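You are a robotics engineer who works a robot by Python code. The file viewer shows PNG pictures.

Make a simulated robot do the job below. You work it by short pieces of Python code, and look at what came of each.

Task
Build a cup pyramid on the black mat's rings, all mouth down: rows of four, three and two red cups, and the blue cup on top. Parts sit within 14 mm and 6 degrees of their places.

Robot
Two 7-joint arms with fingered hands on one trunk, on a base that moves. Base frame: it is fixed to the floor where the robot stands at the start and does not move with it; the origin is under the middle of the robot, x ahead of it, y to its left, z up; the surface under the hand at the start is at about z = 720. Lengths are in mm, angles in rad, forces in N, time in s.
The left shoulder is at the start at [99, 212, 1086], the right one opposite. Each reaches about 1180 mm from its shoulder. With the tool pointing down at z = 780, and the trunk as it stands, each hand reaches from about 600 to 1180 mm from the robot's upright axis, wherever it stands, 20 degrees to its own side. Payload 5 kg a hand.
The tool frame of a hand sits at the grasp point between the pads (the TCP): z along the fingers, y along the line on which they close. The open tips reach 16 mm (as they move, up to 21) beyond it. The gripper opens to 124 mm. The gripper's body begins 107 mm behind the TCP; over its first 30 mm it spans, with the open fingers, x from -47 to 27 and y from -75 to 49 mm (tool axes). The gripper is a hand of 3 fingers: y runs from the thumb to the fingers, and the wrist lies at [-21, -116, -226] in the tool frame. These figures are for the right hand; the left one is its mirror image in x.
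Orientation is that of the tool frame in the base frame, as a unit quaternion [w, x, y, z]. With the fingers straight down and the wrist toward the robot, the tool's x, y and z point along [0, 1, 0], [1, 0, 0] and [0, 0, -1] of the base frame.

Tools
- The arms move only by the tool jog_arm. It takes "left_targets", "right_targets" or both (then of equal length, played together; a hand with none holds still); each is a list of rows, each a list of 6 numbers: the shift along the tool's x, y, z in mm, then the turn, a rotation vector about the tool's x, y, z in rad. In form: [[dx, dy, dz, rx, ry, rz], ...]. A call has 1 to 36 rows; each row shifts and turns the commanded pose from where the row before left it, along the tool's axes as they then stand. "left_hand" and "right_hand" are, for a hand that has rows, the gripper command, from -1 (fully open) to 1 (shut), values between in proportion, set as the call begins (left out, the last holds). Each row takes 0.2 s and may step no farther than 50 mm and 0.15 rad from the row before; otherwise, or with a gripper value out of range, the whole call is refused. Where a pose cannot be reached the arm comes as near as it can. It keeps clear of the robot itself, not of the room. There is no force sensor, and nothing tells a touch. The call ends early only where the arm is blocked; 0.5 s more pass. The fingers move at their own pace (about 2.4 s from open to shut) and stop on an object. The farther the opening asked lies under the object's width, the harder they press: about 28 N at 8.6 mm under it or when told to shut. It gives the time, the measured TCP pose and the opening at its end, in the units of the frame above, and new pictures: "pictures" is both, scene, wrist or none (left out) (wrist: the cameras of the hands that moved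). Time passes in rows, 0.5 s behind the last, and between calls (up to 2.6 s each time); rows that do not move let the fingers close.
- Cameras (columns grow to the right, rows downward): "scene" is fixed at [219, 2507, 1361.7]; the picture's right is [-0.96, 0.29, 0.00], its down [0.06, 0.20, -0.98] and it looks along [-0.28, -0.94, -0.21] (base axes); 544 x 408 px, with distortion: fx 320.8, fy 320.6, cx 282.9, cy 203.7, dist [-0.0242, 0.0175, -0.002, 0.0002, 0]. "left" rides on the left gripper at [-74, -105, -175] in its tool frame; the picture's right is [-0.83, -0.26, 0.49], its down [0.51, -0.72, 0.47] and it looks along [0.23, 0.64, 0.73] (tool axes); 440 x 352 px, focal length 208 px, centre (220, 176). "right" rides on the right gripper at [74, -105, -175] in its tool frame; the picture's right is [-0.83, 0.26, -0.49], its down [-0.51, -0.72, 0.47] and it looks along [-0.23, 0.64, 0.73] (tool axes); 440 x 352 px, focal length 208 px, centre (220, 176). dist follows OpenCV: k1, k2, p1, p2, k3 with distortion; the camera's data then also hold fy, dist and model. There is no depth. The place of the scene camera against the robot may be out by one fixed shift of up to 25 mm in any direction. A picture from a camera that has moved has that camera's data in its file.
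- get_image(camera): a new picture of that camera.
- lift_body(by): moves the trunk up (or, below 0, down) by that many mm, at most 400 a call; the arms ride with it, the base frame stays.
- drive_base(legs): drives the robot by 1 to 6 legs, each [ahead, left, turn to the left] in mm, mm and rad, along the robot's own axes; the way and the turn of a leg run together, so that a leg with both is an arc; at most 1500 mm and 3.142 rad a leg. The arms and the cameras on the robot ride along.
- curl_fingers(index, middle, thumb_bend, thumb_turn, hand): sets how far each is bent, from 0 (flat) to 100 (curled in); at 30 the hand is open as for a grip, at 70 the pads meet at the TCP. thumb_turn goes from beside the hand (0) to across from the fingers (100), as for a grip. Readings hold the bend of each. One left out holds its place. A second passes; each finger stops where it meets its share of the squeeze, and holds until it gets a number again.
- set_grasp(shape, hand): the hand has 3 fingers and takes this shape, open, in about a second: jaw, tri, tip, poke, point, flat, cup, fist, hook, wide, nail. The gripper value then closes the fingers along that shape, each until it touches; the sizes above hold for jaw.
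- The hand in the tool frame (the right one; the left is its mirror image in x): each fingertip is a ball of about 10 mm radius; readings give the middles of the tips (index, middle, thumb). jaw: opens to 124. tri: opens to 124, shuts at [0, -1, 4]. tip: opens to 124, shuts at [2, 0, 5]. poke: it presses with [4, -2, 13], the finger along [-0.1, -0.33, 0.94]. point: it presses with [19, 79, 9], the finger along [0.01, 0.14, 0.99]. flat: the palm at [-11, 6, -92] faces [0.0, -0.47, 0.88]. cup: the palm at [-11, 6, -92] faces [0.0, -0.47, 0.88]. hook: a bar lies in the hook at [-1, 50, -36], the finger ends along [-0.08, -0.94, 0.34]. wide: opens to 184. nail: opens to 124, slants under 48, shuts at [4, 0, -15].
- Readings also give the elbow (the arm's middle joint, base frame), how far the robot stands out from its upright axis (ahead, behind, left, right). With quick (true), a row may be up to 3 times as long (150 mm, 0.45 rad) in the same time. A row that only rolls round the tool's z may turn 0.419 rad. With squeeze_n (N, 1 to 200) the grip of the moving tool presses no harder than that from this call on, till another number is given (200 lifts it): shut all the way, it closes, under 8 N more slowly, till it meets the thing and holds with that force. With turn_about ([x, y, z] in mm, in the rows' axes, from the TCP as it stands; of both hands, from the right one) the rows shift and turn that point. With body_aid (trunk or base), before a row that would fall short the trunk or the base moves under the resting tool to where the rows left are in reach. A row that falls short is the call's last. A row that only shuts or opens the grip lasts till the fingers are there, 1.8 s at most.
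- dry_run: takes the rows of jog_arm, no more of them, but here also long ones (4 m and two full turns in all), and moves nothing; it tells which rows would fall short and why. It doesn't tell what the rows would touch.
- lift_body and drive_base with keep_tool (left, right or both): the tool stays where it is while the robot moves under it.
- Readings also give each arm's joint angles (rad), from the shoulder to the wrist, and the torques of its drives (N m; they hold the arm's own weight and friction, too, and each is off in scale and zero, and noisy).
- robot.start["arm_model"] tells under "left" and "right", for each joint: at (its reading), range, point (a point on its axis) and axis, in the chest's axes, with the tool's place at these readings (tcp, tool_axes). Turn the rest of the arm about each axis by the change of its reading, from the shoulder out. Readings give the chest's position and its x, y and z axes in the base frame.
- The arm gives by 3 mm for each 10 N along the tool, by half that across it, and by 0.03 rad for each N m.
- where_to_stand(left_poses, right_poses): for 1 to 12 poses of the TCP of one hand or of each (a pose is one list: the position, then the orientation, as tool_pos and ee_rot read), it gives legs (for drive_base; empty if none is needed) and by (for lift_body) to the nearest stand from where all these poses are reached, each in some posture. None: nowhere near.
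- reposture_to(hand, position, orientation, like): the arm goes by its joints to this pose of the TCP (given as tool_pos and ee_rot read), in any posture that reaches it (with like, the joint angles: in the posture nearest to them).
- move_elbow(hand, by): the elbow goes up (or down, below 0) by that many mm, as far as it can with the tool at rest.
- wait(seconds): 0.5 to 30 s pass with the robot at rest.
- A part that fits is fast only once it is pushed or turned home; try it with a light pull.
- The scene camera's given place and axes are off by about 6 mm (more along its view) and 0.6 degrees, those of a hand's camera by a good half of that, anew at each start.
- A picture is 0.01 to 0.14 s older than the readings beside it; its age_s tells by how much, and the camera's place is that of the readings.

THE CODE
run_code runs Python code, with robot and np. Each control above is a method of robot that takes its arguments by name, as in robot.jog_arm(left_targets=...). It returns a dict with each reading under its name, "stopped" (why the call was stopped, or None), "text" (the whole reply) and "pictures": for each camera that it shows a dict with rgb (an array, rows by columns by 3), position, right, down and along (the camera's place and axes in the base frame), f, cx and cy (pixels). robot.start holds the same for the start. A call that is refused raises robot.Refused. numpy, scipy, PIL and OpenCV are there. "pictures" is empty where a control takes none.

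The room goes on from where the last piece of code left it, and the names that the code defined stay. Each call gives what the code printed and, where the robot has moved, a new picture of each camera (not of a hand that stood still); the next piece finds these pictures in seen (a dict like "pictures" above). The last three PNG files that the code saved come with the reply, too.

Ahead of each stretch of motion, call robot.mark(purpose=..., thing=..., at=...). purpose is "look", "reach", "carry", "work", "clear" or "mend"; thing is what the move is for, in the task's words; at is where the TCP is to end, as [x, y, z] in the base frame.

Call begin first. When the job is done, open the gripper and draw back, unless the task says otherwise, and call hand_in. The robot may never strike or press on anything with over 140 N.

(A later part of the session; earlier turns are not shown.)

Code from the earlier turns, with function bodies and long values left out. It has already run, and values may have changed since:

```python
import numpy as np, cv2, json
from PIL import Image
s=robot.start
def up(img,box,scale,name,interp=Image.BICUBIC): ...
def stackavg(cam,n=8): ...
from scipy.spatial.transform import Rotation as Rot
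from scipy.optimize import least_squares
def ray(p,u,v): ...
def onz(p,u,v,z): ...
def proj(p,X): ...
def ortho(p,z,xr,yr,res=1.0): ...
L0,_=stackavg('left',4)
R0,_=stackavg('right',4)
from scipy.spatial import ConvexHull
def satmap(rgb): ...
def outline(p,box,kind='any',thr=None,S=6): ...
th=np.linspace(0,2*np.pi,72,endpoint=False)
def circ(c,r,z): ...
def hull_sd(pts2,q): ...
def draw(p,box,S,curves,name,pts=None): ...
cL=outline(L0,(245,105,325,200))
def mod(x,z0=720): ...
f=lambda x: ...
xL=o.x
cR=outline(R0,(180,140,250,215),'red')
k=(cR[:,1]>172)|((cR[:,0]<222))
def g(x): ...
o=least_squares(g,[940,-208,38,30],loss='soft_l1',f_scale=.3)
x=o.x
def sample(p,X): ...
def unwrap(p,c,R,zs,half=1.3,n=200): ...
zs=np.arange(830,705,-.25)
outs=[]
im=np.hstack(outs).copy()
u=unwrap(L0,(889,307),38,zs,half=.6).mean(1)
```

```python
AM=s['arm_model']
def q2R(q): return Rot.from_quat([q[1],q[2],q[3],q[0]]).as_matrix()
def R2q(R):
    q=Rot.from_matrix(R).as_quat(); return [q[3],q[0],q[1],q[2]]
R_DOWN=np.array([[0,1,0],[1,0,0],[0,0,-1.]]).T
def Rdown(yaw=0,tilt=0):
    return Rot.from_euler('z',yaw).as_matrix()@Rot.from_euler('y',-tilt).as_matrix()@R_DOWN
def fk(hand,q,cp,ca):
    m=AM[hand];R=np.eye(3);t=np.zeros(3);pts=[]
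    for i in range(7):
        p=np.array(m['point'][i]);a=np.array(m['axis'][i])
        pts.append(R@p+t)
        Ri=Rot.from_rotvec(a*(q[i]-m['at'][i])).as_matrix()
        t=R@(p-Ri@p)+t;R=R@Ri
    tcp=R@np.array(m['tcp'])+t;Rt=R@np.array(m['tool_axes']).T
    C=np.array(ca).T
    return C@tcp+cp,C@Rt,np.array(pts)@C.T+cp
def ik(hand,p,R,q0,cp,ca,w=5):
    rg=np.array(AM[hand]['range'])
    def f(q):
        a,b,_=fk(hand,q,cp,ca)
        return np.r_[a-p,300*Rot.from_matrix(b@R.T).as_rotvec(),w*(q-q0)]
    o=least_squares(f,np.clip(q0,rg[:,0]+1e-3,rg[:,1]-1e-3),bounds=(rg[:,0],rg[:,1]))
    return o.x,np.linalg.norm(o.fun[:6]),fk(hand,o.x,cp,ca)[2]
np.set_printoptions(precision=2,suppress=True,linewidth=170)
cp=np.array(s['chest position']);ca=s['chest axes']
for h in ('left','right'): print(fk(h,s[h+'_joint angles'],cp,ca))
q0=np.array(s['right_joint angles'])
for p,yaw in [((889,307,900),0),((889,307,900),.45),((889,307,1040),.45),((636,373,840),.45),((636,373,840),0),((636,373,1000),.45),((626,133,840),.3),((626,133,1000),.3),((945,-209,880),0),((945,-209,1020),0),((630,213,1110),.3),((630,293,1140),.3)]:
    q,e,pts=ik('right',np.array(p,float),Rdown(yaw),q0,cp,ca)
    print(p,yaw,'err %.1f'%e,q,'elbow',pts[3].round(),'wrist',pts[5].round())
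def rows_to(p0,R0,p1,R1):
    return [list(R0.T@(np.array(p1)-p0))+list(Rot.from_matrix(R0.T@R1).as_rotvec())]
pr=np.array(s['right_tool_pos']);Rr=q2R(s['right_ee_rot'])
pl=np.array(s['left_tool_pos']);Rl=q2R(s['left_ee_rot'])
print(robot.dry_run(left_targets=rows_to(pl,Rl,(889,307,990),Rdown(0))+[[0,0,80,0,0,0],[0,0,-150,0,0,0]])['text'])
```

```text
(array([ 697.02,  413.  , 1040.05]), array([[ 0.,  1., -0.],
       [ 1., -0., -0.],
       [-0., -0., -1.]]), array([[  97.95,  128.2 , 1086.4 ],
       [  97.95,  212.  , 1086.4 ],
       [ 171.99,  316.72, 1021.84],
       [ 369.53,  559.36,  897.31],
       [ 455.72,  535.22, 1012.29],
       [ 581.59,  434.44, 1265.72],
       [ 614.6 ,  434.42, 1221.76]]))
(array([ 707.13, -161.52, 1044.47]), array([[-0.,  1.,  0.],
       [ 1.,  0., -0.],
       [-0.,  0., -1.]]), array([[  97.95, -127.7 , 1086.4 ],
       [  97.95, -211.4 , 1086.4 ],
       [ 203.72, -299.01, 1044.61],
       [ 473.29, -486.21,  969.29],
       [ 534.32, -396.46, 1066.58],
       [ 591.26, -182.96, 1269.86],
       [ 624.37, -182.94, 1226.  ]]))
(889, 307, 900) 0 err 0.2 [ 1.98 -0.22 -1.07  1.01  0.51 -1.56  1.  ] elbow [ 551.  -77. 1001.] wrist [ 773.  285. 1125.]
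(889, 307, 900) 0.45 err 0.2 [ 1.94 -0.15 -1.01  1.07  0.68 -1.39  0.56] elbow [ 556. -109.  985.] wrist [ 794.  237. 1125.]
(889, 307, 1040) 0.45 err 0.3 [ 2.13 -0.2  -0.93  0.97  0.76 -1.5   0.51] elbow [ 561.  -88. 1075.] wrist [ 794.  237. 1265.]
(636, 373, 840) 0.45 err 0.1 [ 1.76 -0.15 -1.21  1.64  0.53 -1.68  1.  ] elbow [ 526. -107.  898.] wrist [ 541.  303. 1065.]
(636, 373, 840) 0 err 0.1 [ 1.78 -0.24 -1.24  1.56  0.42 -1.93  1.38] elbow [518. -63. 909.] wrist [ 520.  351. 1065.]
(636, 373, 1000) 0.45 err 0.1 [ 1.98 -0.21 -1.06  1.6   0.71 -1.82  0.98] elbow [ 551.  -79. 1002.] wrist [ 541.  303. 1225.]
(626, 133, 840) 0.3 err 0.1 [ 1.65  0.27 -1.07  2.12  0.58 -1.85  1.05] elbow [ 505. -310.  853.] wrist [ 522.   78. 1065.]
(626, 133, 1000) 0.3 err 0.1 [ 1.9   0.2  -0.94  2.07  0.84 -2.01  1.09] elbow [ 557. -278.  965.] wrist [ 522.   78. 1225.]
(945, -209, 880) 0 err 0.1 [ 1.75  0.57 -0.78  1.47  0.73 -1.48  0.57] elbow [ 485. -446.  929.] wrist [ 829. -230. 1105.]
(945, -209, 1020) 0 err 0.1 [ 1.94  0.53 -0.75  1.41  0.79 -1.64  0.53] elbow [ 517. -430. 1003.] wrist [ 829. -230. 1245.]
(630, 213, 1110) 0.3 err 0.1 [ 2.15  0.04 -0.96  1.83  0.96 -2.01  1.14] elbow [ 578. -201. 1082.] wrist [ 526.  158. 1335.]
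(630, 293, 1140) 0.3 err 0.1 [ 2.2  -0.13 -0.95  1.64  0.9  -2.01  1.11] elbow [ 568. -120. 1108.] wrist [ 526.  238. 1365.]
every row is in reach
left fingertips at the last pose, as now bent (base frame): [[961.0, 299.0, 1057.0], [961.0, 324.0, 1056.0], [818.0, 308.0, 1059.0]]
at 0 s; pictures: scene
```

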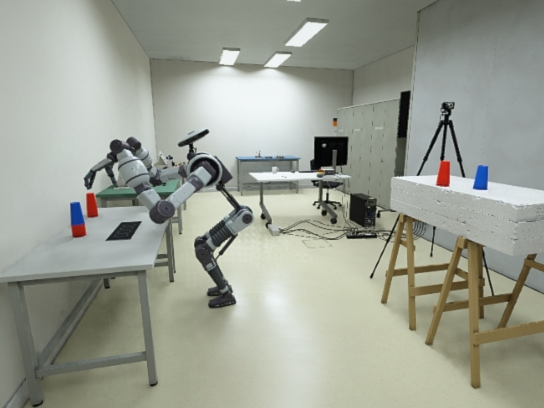

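```python
from scipy.spatial.transform import Slerp
CMD={'left':[np.array([697.5,412.4,1040.0]),R_DOWN.copy()],'right':[np.array([708.3,-162.0,1043.8]),R_DOWN.copy()]}
LOG=[];LAST={'r':s}
def gval(w): return float(np.clip(1-2*w/124,-1,1))
def curve(P,rad):
    # polyline with rounded corners; rad: blend length for each inner corner
    P=[np.array(p,float) for p in P];out=[P[0]]
    for i in range(1,len(P)-1):
        r=rad[i-1] if hasattr(rad,'__len__') else rad
        a,b,c=P[i-1],P[i],P[i+1]
        r1,r2=(r if hasattr(r,'__len__') else (r,r))
        d1=min(r1,np.linalg.norm(b-out[-1]));d2=min(r2,np.linalg.norm(c-b)*(1 if i==len(P)-2 else .6))
        u=b+(a-b)/np.linalg.norm(a-b)*d1;v=b+(c-b)/np.linalg.norm(c-b)*d2
        for t in np.linspace(0,1,20): out.append((1-t)**2*u+2*t*(1-t)*b+t*t*v)
    out.append(P[-1]);out=np.array(out)
    sarc=np.r_[0,np.cumsum(np.linalg.norm(np.diff(out,axis=0),axis=1))]
    k=np.r_[True,np.diff(sarc)>1e-6]
    return out[k],sarc[k]
def timing(L,vmax,acc,v0=None,v1=None,nmin=1):
    v0=acc*.5 if v0 is None else v0; v1=acc*.3 if v1 is None else v1
    ss=np.linspace(0,L,400)
    v=np.minimum(vmax,np.minimum(np.sqrt(v0**2+2*acc*ss),np.sqrt(v1**2+2*acc*(L-ss))))
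    t=np.r_[0,np.cumsum(np.diff(ss)/(0.5*(v[1:]+v[:-1])))]
    n=max(nmin,int(np.ceil(t[-1])))
    return np.interp(np.arange(1,n+1)/n*t[-1],t,ss)
def plan(hand,wps,R1=None,rad=50,vmax=46,acc=12,rspan=(0,1),nmin=1,v0=None,v1=None,start=None):
    p0,R0=start or CMD[hand]
    R1=R0 if R1 is None else R1
    C,sa=curve([p0]+list(wps),rad);L=sa[-1]
    rv=Rot.from_matrix(R0.T@R1).as_rotvec()
    while True:
        ss=timing(L,vmax,acc,v0,v1,nmin)
        fr=np.clip((ss/L-rspan[0])/(rspan[1]-rspan[0]),0,1);fr=fr*fr*(3-2*fr)
        if np.max(np.diff(np.r_[0,fr]))*np.linalg.norm(rv)<.14: break
        nmin=len(ss)+1
    return [(np.array([np.interp(x,sa,C[:,k]) for k in range(3)]),R0@Rot.from_rotvec(rv*f_).as_matrix()) for x,f_ in zip(ss,fr)]
def torows(hand,poses):
    p,R=CMD[hand];rows=[]
    for p1,R1 in poses:
        rows.append([float(x) for x in np.r_[R.T@(p1-p),Rot.from_matrix(R.T@R1).as_rotvec()]]);p,R=p1,R1
    return rows
def pad(L,Rr):
    if L and Rr:
        n=max(len(L),len(Rr));L=L+[L[-1]]*(n-len(L));Rr=Rr+[Rr[-1]]*(n-len(Rr))
    return L,Rr
def report(r,hands=('left','right')):
    print('t',r['time'],'stopped:',r['stopped'])
    for h in hands:
        R=q2R(r[h+'_ee_rot'])
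        print(' ',h,'pos',r[h+'_tool_pos'],'d',np.array(r[h+'_tool_pos'])-CMD[h][0],'drot',np.degrees(Rot.from_matrix(R@CMD[h][1].T).as_rotvec()),'w',r[h+'_width'],'elbow',r[h+'_elbow'])
        print('     q',r[h+'_joint angles'],'tq',r[h+'_joint torques'],'tips',r[h+'_fingertips'])
    print('  chest',r['chest position'],r['chest axes'][0])
def dry(left=None,right=None):
    left,right=pad(left,right);kw={}
    if left: kw['left_targets']=torows('left',left)
    if right: kw['right_targets']=torows('right',right)
    t=robot.dry_run(**kw)['text'];print(t);return t
def go(left=None,right=None,**kw):
    left,right=pad(left,right)
    if left: kw['left_targets']=torows('left',left)
    if right: kw['right_targets']=torows('right',right)
    r=robot.jog_arm(**kw)
    if left: CMD['left']=[left[-1][0].copy(),left[-1][1].copy()]
    if right: CMD['right']=[right[-1][0].copy(),right[-1][1].copy()]
    LAST['r']=r;LOG.append(r)
    report(r,[h for h,x in (('left',left),('right',right)) if x])
    return r
VIEWS=[('left',L0,'start'),('right',R0,'start')]
def shot(cam,tag,n=3):
    p,_=stackavg(cam,n);p['read']=LAST['r'];VIEWS.append((cam,p,tag));return p
pl_=plan('left',[(889,307,975)],Rdown(0))
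print(len(pl_))
robot.mark(purpose='reach',thing='blue cup',at=[889,307,915])
r=go(left=pl_,left_hand=gval(88))
print(r['text'])
L1=shot('left','over blue')
def stackmod(c,n,z0=720,R=38,r=25,H=134,pitch=15.2):
    return [circ(c,R,z0),circ(c,R,z0+(n-1)*pitch),circ(c,r,z0+(n-1)*pitch+H)]
draw(L1,(120,60,360,300),4,stackmod((889,307),6),'a.png')
```

```text
9
t 2.3 stopped: None
  left pos [889.2, 307.4, 974.4] d [ 0.2  0.4 -0.6] drot [-0.08  0.08  0.  ] w 86.2 elbow [455.6, 491.1, 941.8]
     q [1.731, 0.668, -0.552, 1.593, 0.789, -1.672, 0.442] tq [42.33, 8.57, 15.38, 7.34, -0.64, 1.48, 0.43] tips [[-7.9, 52.7, 5.1], [14.5, 53.2, 5.5], [-0.6, -55.1, 2.7]]
  chest [82.8, -0.2, 1099.9] [0.8081, 0.0, -0.589]
time: 2.3
left_tool_pos: [889.2, 307.4, 974.4]
left_ee_rot: [0.0, 0.707, 0.707, -0.001]
left_width: 86.2
left_shape: jaw
left_bend: [42.0, 42.0, 43.0, 99.0]
left_fingertips: [[-7.9, 52.7, 5.1], [14.5, 53.2, 5.5], [-0.6, -55.1, 2.7]]
left_joint angles: [1.731, 0.668, -0.552, 1.593, 0.789, -1.672, 0.442]
left_joint torques: [42.33, 8.57, 15.38, 7.34, -0.64, 1.48, 0.43]
left_elbow: [455.6, 491.1, 941.8]
right_tool_pos: [709.5, -161.7, 1043.7]
right_ee_rot: [0.0, 0.707, 0.707, 0.0]
right_width: 123.5
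right_shape: jaw
right_bend: [30.0, 30.0, 30.0, 97.0]
right_fingertips: [[9.9, 70.1, 4.5], [-16.3, 72.1, 5.0], [-0.6, -72.0, 2.4]]
right_joint angles: [1.822, 0.658, -0.641, 2.084, 0.935, -2.007, 0.904]
right_joint torques: [34.12, 3.04, 16.22, 2.44, -0.91, 0.91, -0.1]
right_elbow: [475.5, -484.9, 966.4]
left joints allow a turn about the tool's z of: [2.094, -2.618]
trunk travel left (down, up): [-275.0, 288.0]
robot x, y, heading: [2.6, 2.0, 0.004]
stands out: [980.0, 297.0, 589.0, 580.0]
chest position: [82.8, -0.2, 1099.9]
chest axes: [[0.8081, 0.0, -0.589], [0.0, 1.0, 0.0], [0.589, 0.0, 0.8081]]
at 2 s; pictures: scene, left, a.png
```

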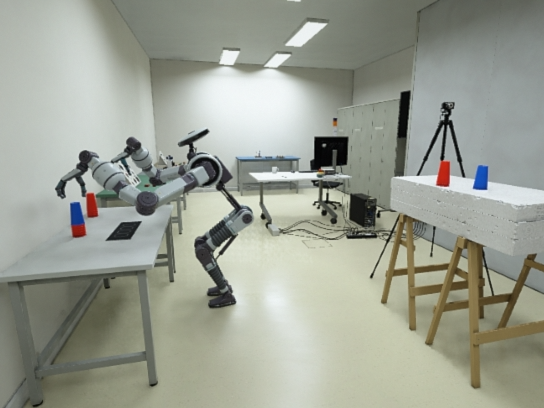

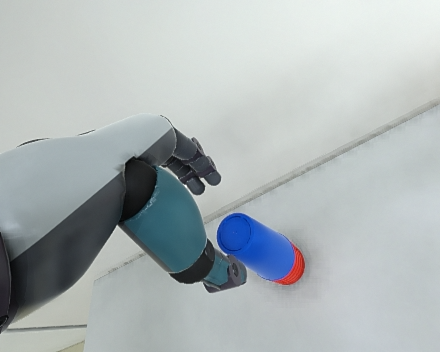

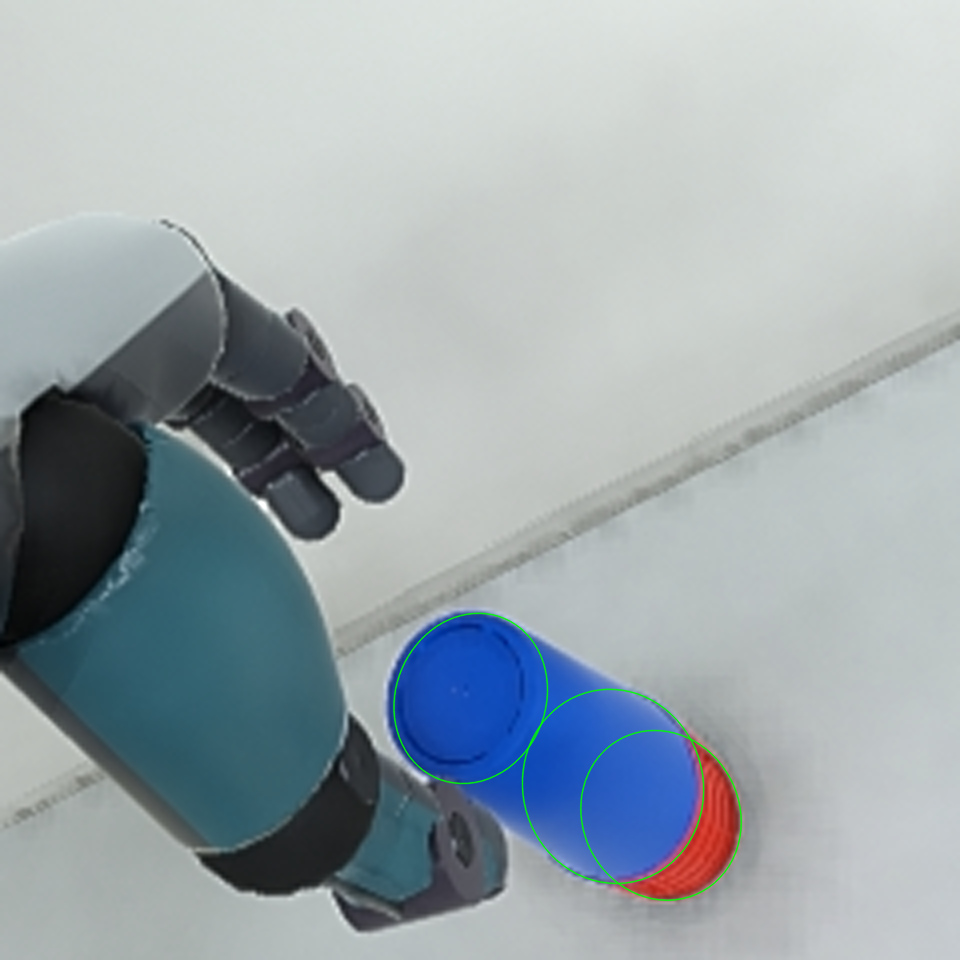

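```python
def tri(obs):
    A=np.zeros((3,3));b=np.zeros(3)
    for p,(u,v) in obs:
        d=ray(p,u,v);M=np.eye(3)-np.outer(d,d);A+=M;b+=M@p['position']
    X=np.linalg.solve(A,b)
    return X,[proj(p,X)-uv for p,uv in obs]
def pk(p,u,v,ch=0):
    u=int(round(u));v=int(round(v))
    w=p['rgb'][v-2:v+3,u-2:u+3,:2].astype(float).sum(-1);w=np.clip(w-np.median(w)-2,0,None)**2
    yy,xx=np.mgrid[-2:3,-2:3];return u+(w*xx).sum()/w.sum(),v+(w*yy).sum()/w.sum()
a=pk(L0,245+248/11-.5,105+236/11-.5);b=pk(L1,120+460/4-.5,60+690/4-.5);print(a,b)
print(tri([(L0,a),(L1,b)]))
cL1=outline(L1,(210,205,315,295))
keep=~((cL1[:,0]<252)&(cL1[:,1]>248))&~((cL1[:,0]<222)&(cL1[:,1]>236))
cL1=cL1[keep]
# blue/red border
def border(p,box,S=6):
    x0,y0,x1,y1=box
    f=cv2.resize(p['rgb'][y0:y1,x0:x1].astype(np.float32),None,fx=S,fy=S,interpolation=cv2.INTER_CUBIC)
    d=f[...,2]-f[...,0];m=(d>0).astype(np.uint8)
    e=(m-cv2.erode(m,np.ones((3,3),np.uint8)))>0
    near=(cv2.dilate((d>90).astype(np.uint8),np.ones((21,21),np.uint8))>0)&(cv2.dilate((d<-90).astype(np.uint8),np.ones((21,21),np.uint8))>0)
    yy,xx=np.nonzero(e&near);return (np.stack([xx,yy],-1)+.5)/S-.5+[x0,y0]
b0=border(L0,(245,105,325,200))[::3];b1=border(L1,(210,205,315,295))[::3]
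def m2(x):
    c=x[:2];z0,R,r,zb,zt,Rb=x[2:8]
    return [circ(c,R,z0+1),circ(c,R,zb+1),circ(c,r,zt),circ(c,Rb,zb+4)]
def f(x):
    M=m2(x);out=[]
    for p,c,b in ((L0,cL,b0),(L1,cL1,b1)):
        sd=np.minimum(hull_sd(proj(p,np.vstack(M[:2])),c),hull_sd(proj(p,np.vstack(M[2:])),c))
        out+= [sd,hull_sd(proj(p,M[1]),b)]
    return np.concatenate(out)
o=least_squares(f,[889,307,720,38,25,796,930,36],loss='soft_l1',f_scale=.3);print(o.x,np.std(o.fun))
draw(L1,(210,205,315,295),10,m2(o.x),'a.png',np.vstack([cL1,b1]))
draw(L0,(245,105,325,200),10,m2(o.x),'b.png',np.vstack([cL,b0]))
up(L1['rgb'],(210,205,315,295),10,'c.png',Image.LANCZOS)
```

```text
(np.float64(267.0), np.float64(125.98275862068965)) (np.float64(234.0204081632653), np.float64(232.34607034303082))
(array([890.31, 308.35, 928.84]), [array([-0.91, -0.23]), array([1.43, 0.51])])
[889.24 307.42 715.69  37.13  24.63 794.46 932.51  35.24] 0.42083326307086727
at 2 s; pictures: a.png, b.png, c.png
```

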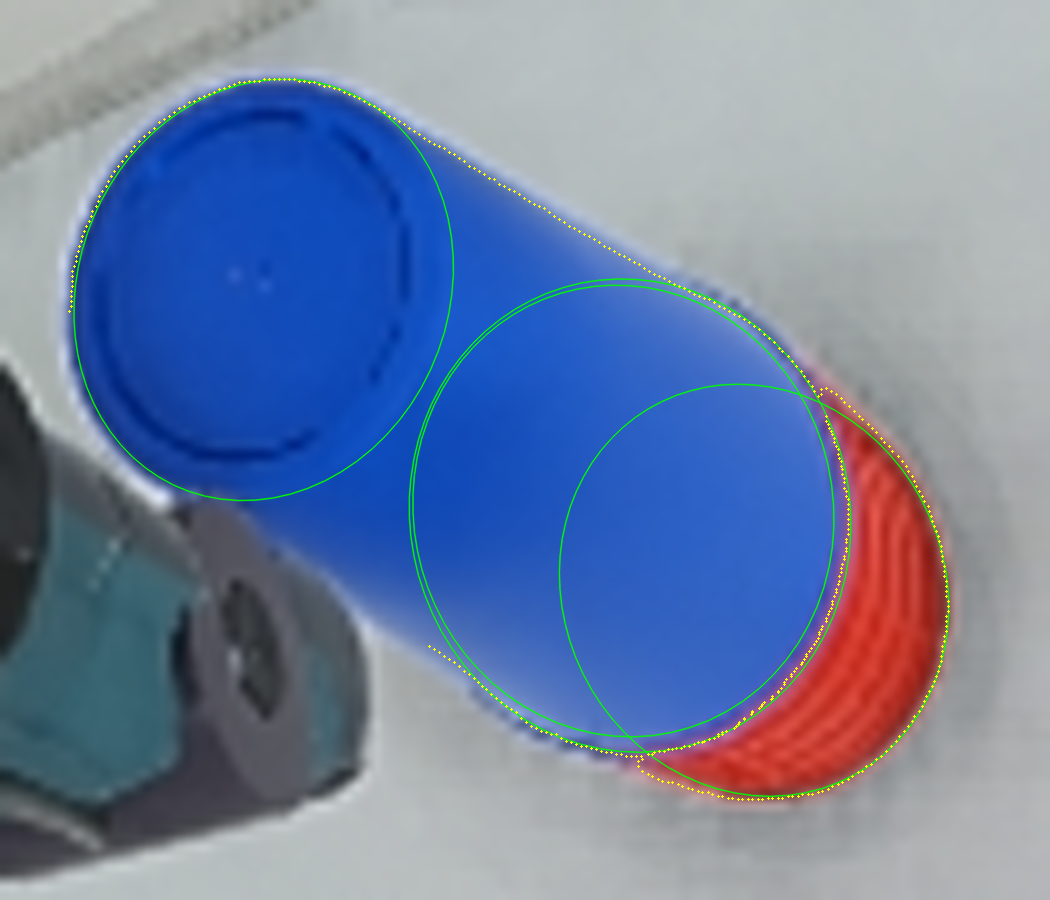

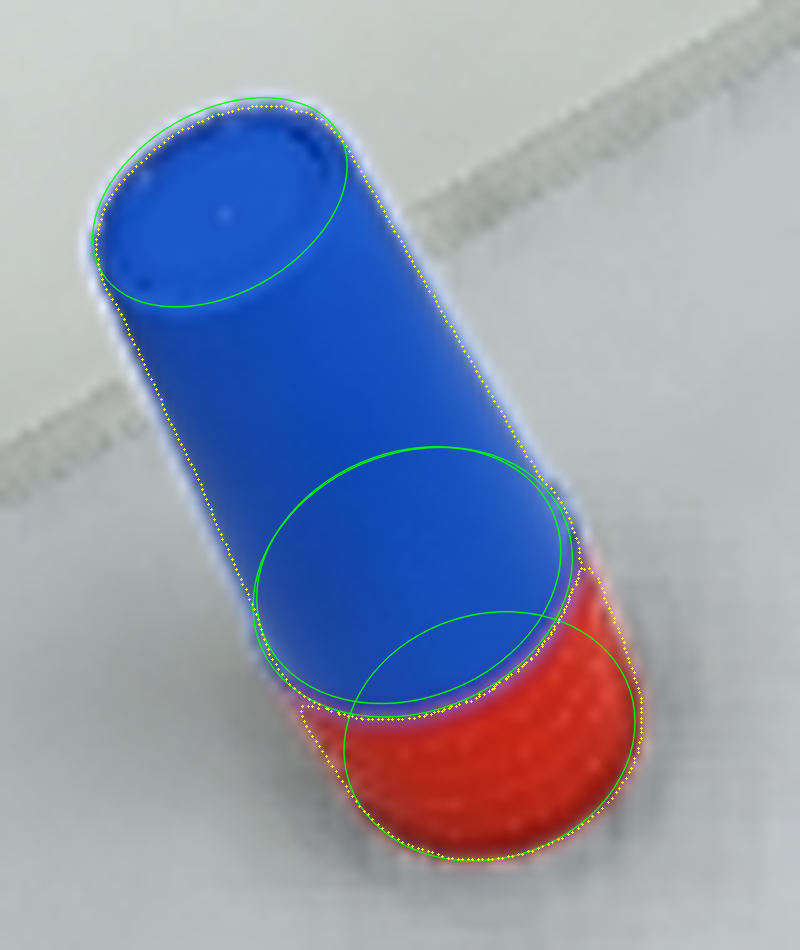

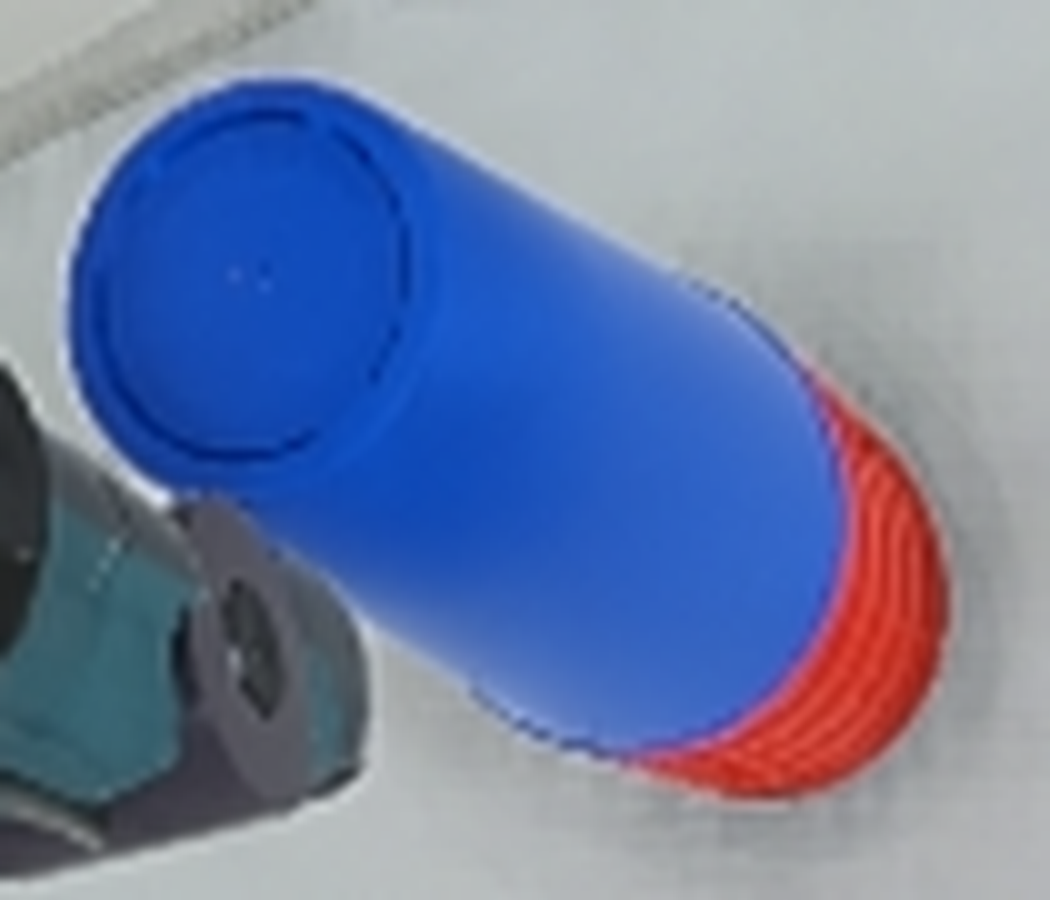

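```python
r=go(left=plan('left',[(889.5,306.5,914)],vmax=30))
def grip(hand,val,**kw):
    r=robot.jog_arm(**{hand+'_targets':[[0]*6],hand+'_hand':val},**kw);LAST['r']=r;LOG.append(r);report(r,[hand]);return r
r=grip('left',1,squeeze_n=8)
L2=shot('left','blue gripped')
draw(L2,(140,120,340,300),5,stackmod((889.5,308),6,R=37.5),'a.png');
```

```text
t 3.6 stopped: None
  left pos [888.8, 307.0, 914.1] d [-0.7  0.5  0.1] drot [0. 0. 0.] w 86.2 elbow [437.6, 501.5, 911.1]
     q [1.641, 0.693, -0.565, 1.618, 0.768, -1.587, 0.459] tq [41.2, 10.32, 16.54, 7.76, -0.43, 1.42, 0.48] tips [[-7.9, 52.7, 5.1], [14.5, 53.2, 5.5], [-0.6, -55.1, 2.7]]
  chest [83.5, 0.2, 1098.4] [0.8075, 0.0, -0.5899]
t 5.9 stopped: None
  left pos [889.0, 307.4, 914.2] d [-0.5  0.9  0.2] drot [-0.08  0.08  0.  ] w 46.2 elbow [437.6, 501.5, 911.1]
     q [1.641, 0.691, -0.565, 1.618, 0.768, -1.587, 0.457] tq [41.53, 8.72, 15.09, 7.02, -0.57, 1.06, 0.52] tips [[-9.1, 29.5, 5.5], [15.1, 28.5, 5.1], [0.2, -39.8, 3.9]]
  chest [83.4, 0.2, 1098.4] [0.8075, 0.0, -0.5899]
at 6 s; pictures: scene, left, a.png
```

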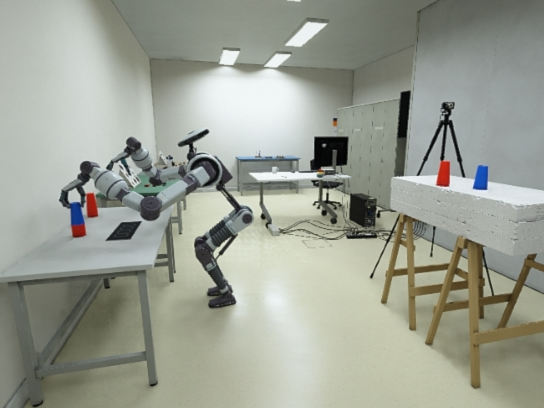

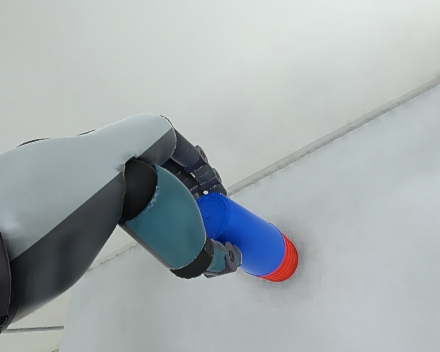

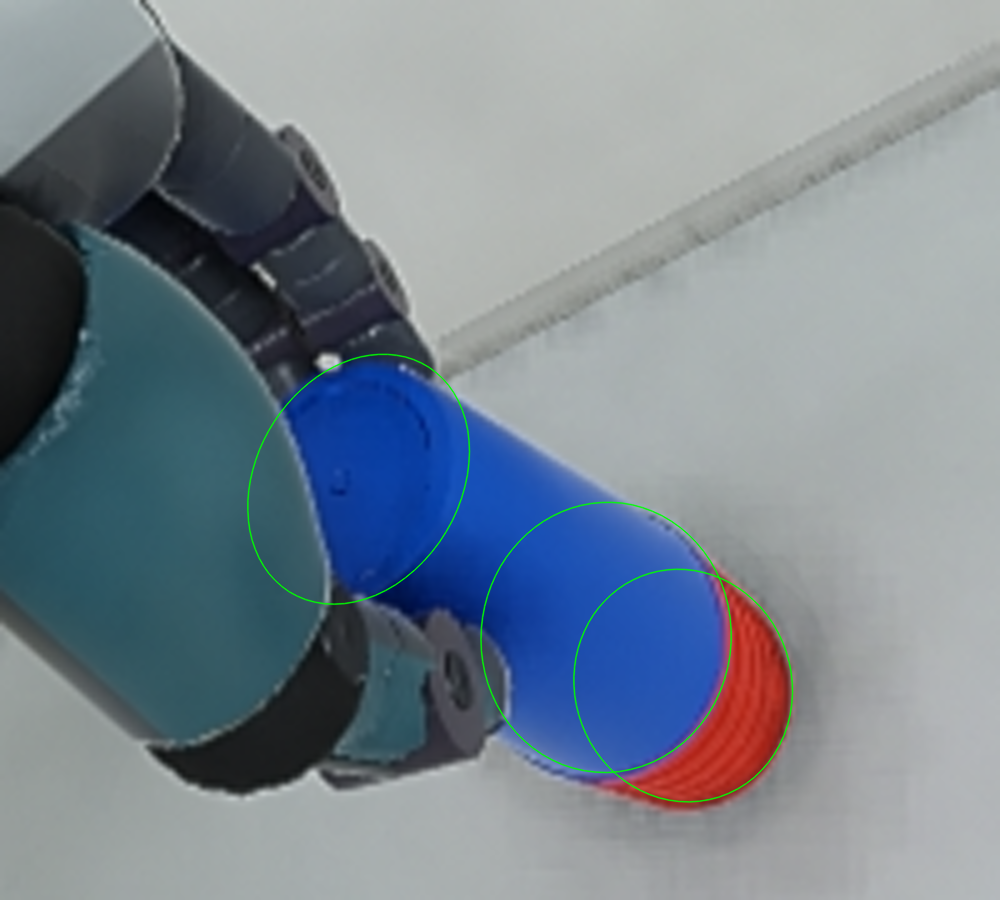

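```python
robot.mark(purpose='carry',thing='blue cup',at=[760,600,1060])
r=go(left=plan('left',[(889.5,306.5,944)],vmax=14,acc=6))
L3=shot('left','blue lifted 30')
draw(L3,(140,120,340,300),5,stackmod((887,308),5,R=37.5)[:2],'a.png');
S3=shot('scene','x');up(S3['rgb'],(50,170,120,245),12,'b.png',Image.LANCZOS)
```

```text
t 7.1 stopped: None
  left pos [892.0, 306.1, 944.7] d [ 2.5 -0.4  0.7] drot [-0.08  0.08  0.  ] w 41.8 elbow [446.7, 498.5, 925.3]
     q [1.688, 0.681, -0.56, 1.607, 0.778, -1.63, 0.452] tq [41.59, 8.27, 16.56, 7.91, -0.6, 1.41, 0.48] tips [[-7.7, 25.8, 4.5], [15.6, 26.4, 5.0], [0.1, -39.1, 4.0]]
  chest [83.5, 0.2, 1098.4] [0.8075, 0.0, -0.5899]
at 7 s; pictures: scene, left, a.png, b.png
```

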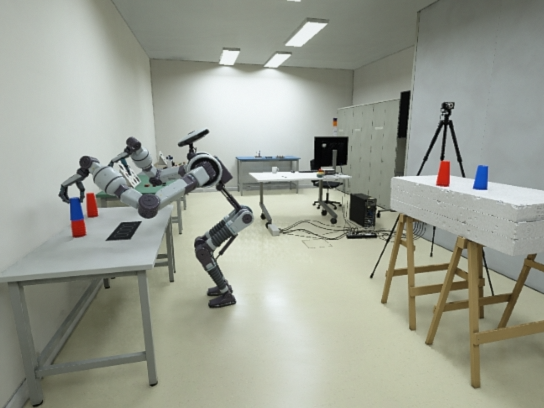

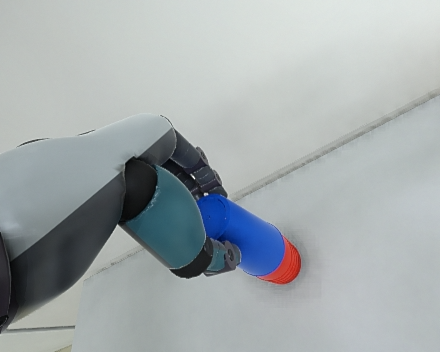

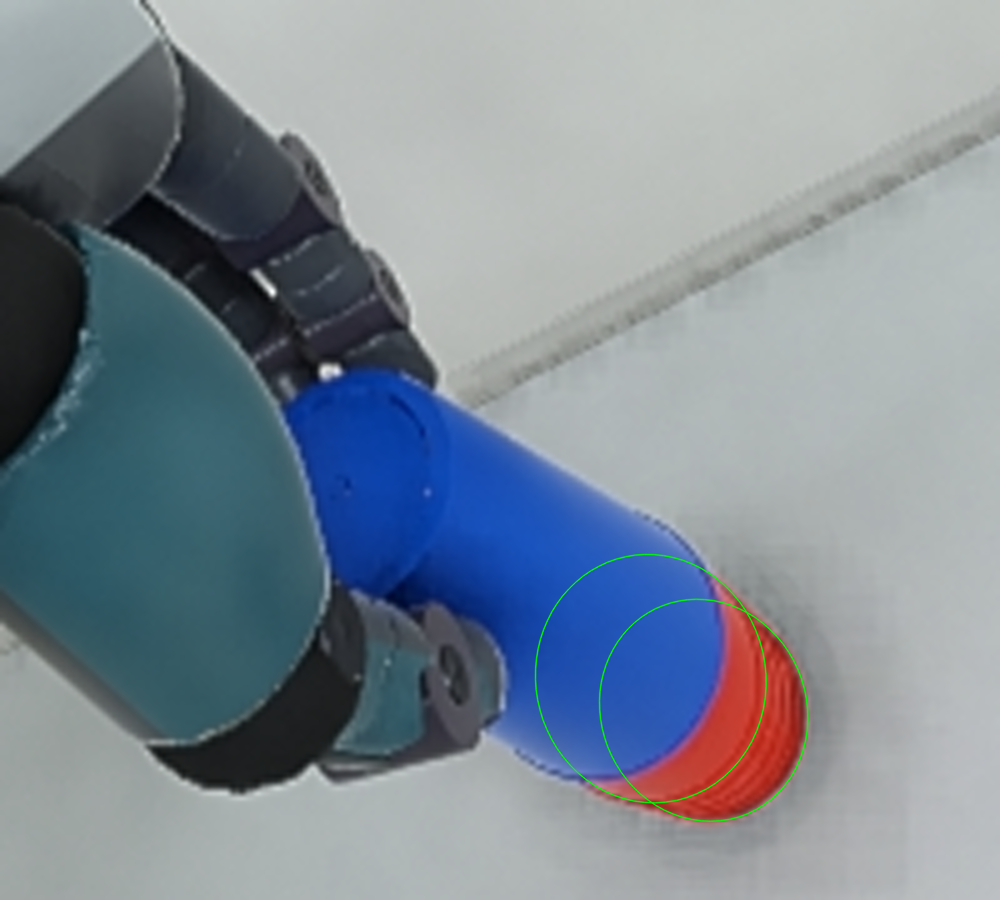

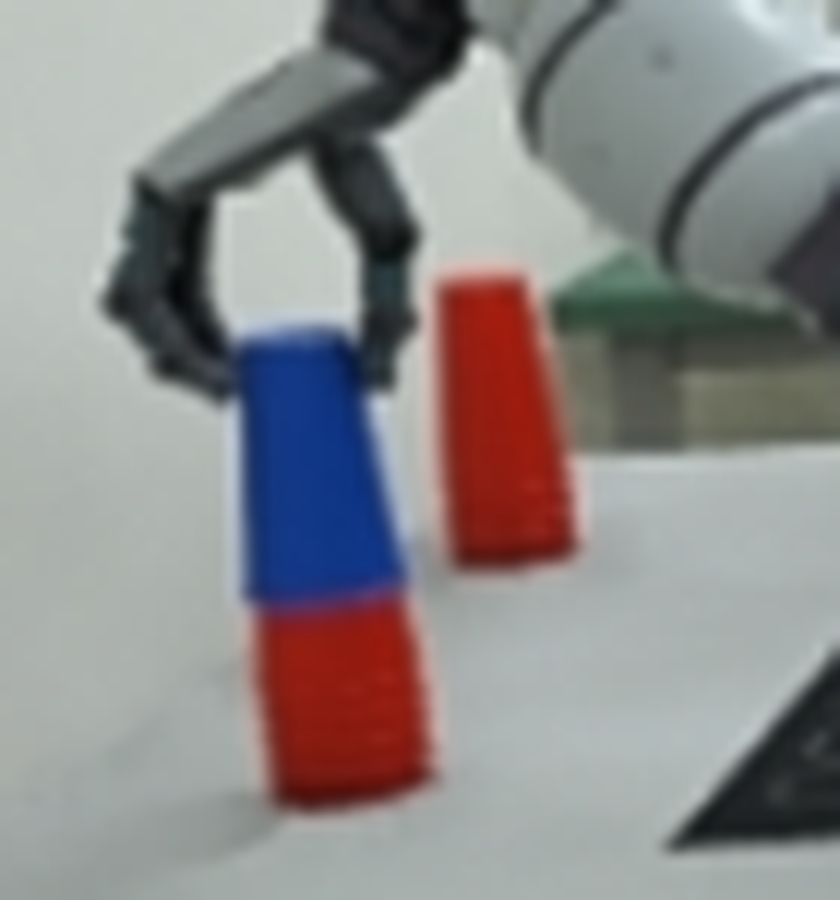

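```python
r=LAST['r'];cp=np.array(r['chest position']);ca=r['chest axes']
for rr,p in ((LOG[0],L1),(LOG[2],L2),(LOG[3],L3)):
    a,b,_=fk('left',rr['left_joint angles'],np.array(rr['chest position']),rr['chest axes'])
    print(a,rr['left_tool_pos'],p['position'],q2R(rr['left_ee_rot']).T@(p['position']-rr['left_tool_pos']))
CAMT={}
for h,p in (('left',L0),('right',R0)):
    Rt=q2R(s[h+'_ee_rot']);CAMT[h]=(Rt.T@(p['position']-np.array(s[h+'_tool_pos'])),Rt.T@np.array([p['right'],p['down'],p['along']]).T)
def fakecam(h,p,R):
    t,A=CAMT[h];A=R@A
    return dict(position=np.array(p)+R@t,right=A[:,0],down=A[:,1],along=A[:,2],f=207.6,cx=220,cy=176)
park=(660,640,1060);pyaw=-0.9
c=fakecam('left',park,Rdown(pyaw));print(c['position'])
for X in [(636,373,720),(626,133,720),(636,373,855),(626,133,855),(634,333,990),(628,173,990),(632,293,1125),(887,308,720),(887,308,900),(945,-209,720)]: print(X,proj(c,X))
q,e,pts=ik('left',np.array(park,float),Rdown(pyaw),np.array(r['left_joint angles']),cp,ca);print(q,e,pts[3],pts[5])
pL=plan('left',[(888,307,1105),park],Rdown(pyaw),rad=[(45,70)],rspan=(.3,1))
YAW=0.35
pR=[tuple(CMD['right'])]*5+plan('right',[(860,240,1010),(887,308,962)],Rdown(YAW),rad=70)
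pL,pR=pad(pL,pR)
for a,b in zip(pL,pR): print(a[0],b[0],np.linalg.norm(a[0]-b[0]).round())
dry(pL,pR);
```

```text
[889.84 305.48 975.68] [889.2, 307.4, 974.4] [ 786.   231.8 1150.9] [ -75.85 -103.45 -176.25]
[890.49 307.32 914.23] [889.0, 307.4, 914.2] [ 785.3  235.  1089.2] [ -72.65 -103.95 -174.75]
[891.07 307.1  945.09] [892.0, 306.1, 944.7] [ 784.9  232.6 1119. ] [ -73.75 -107.35 -174.04]
[ 536.73  676.61 1236.4 ]
(636, 373, 720) [321.88 164.68]
(626, 133, 720) [336.28  96.02]
(636, 373, 855) [313.59 132.58]
(626, 133, 855) [331.97  55.87]
(634, 333, 990) [305.72  65.3 ]
(628, 173, 990) [321.96   9.06]
(632, 293, 1125) [292.92 -44.15]
(887, 308, 720) [244.19 146.91]
(887, 308, 900) [218.08 110.05]
(945, -209, 720) [263.75  51.54]
[ 1.56  1.07  0.    1.36  1.52 -2.01 -0.77] 0.15338727162228627 [304.74 632.15 979.34] [ 604.84  743.79 1285.59]
[889.42 306.53 953.09] [ 708.3 -162.  1043.8] 510.0
[889.25 306.58 970.38] [ 708.3 -162.  1043.8] 508.0
[889.02 306.66 995.89] [ 708.3 -162.  1043.8] 505.0
[ 888.7   306.77 1029.63] [ 708.3 -162.  1043.8] 502.0
[ 888.01  307.38 1067.66] [ 708.3 -162.  1043.8] 503.0
[ 874.43  326.9  1094.68] [ 712.23 -151.59 1042.92] 508.0
[ 853.1   357.97 1097.95] [ 719.99 -131.03 1041.2 ] 510.0
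[ 831.71  389.21 1093.89] [ 731.57 -100.32 1038.61] 503.0
[ 810.34  420.43 1089.67] [ 746.52  -60.73 1035.29] 488.0
[ 788.96  451.65 1085.45] [ 761.94  -19.87 1031.85] 475.0
[ 767.58  482.87 1081.23] [ 777.36   20.99 1028.41] 465.0
[ 746.2   514.1  1077.01] [ 792.78   61.86 1024.98] 458.0
[ 724.83  545.32 1072.79] [ 808.2   102.72 1021.54] 453.0
[ 703.62  576.3  1068.61] [ 823.62  143.58 1018.11] 452.0
[ 685.79  602.33 1065.09] [ 839.03  184.42 1014.46] 448.0
[ 672.58  621.63 1062.48] [ 854.33  224.54 1006.01] 440.0
[ 663.99  634.18 1060.79] [868.23 260.44 991.83] 431.0
[ 660.  640. 1060.] [878.13 285.63 977.5 ] 424.0
[ 660.  640. 1060.] [884.26 301.1  966.87] 417.0
[ 660.  640. 1060.] [887. 308. 962.] 414.0
every row is in reach
left fingertips at the last pose, as now bent (base frame): [[671.0, 615.0, 1055.0], [689.0, 630.0, 1055.0], [636.0, 671.0, 1056.0]]
right fingertips at the last pose, as now bent (base frame): [[951.0, 341.0, 958.0], [960.0, 317.0, 957.0], [819.0, 283.0, 960.0]]
at 7 s; pictures: scene
```

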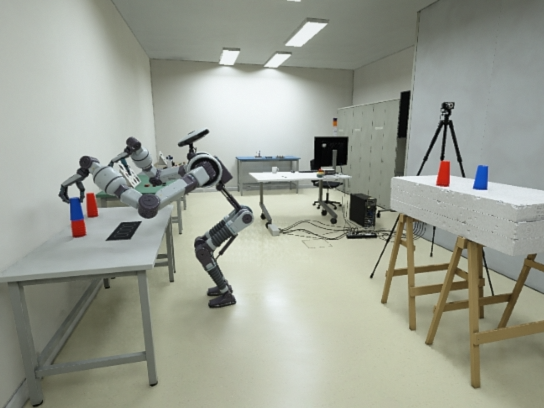

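```python
park=(670,640,1065);pyaw=-0.85
pL=plan('left',[(888,307,1085),park],Rdown(pyaw),rad=[(35,60)],rspan=(.3,1))
pR=[tuple(CMD['right'])]*4+plan('right',[(862,245,1000),(887,308,958)],Rdown(YAW),rad=70)
robot.mark(purpose='reach',thing='top red cup of the left stack (left hand carries the blue cup aside)',at=[887,308,900])
r=go(left=pL,right=pR,right_hand=gval(84))
def shot(cam,tag,n=3):
    p,_=stackavg(cam,n);p['read']=LAST['r']
    if cam!='scene': p['cmd']=(CMD[cam][0].copy(),CMD[cam][1].copy())
    VIEWS.append((cam,p,tag));return p
L4=shot('left','parked');R1=shot('right','over stack 5')
draw(R1,(100,140,300,320),5,stackmod((887,308),5,R=37.5),'a.png');
u_=np.array([-np.sin(.039),-np.cos(.039)]);RING=[np.array([636,373.])+80*i*u_ for i in range(4)]
draw(L4,(180,40,420,300),4,stackmod((887,308),5,R=37.5)+[circ(c,39.5,721) for c in RING],'b.png');
```

```text
t 11.4 stopped: None
  left pos [670.5, 640.5, 1064.0] d [ 0.5  0.5 -1. ] drot [0.   0.   0.03] w 41.8 elbow [266.2, 656.3, 1024.6]
     q [1.653, 1.222, -0.284, 1.349, 1.691, -1.819, -0.74] tq [26.01, 19.25, 15.59, 4.71, 0.68, 0.9, 0.4] tips [[-7.7, 25.8, 4.5], [15.6, 26.4, 5.0], [0.1, -39.1, 4.0]]
  right pos [885.0, 307.3, 957.2] d [-2.  -0.7 -0.8] drot [-0.09  0.07 -0.1 ] w 85.1 elbow [570.0, -131.6, 1103.6]
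     q [2.225, -0.094, -1.368, 1.051, 1.03, -1.3, 0.813] tq [44.18, 1.15, 19.43, 1.93, -1.27, 1.09, -0.26] tips [[7.8, 51.4, 5.2], [-15.6, 51.9, 4.7], [-0.2, -51.6, 3.9]]
  chest [82.3, -0.9, 1097.3] [0.8072, 0.0001, -0.5903]
at 11 s; pictures: scene, right, left, a.png, b.png
```

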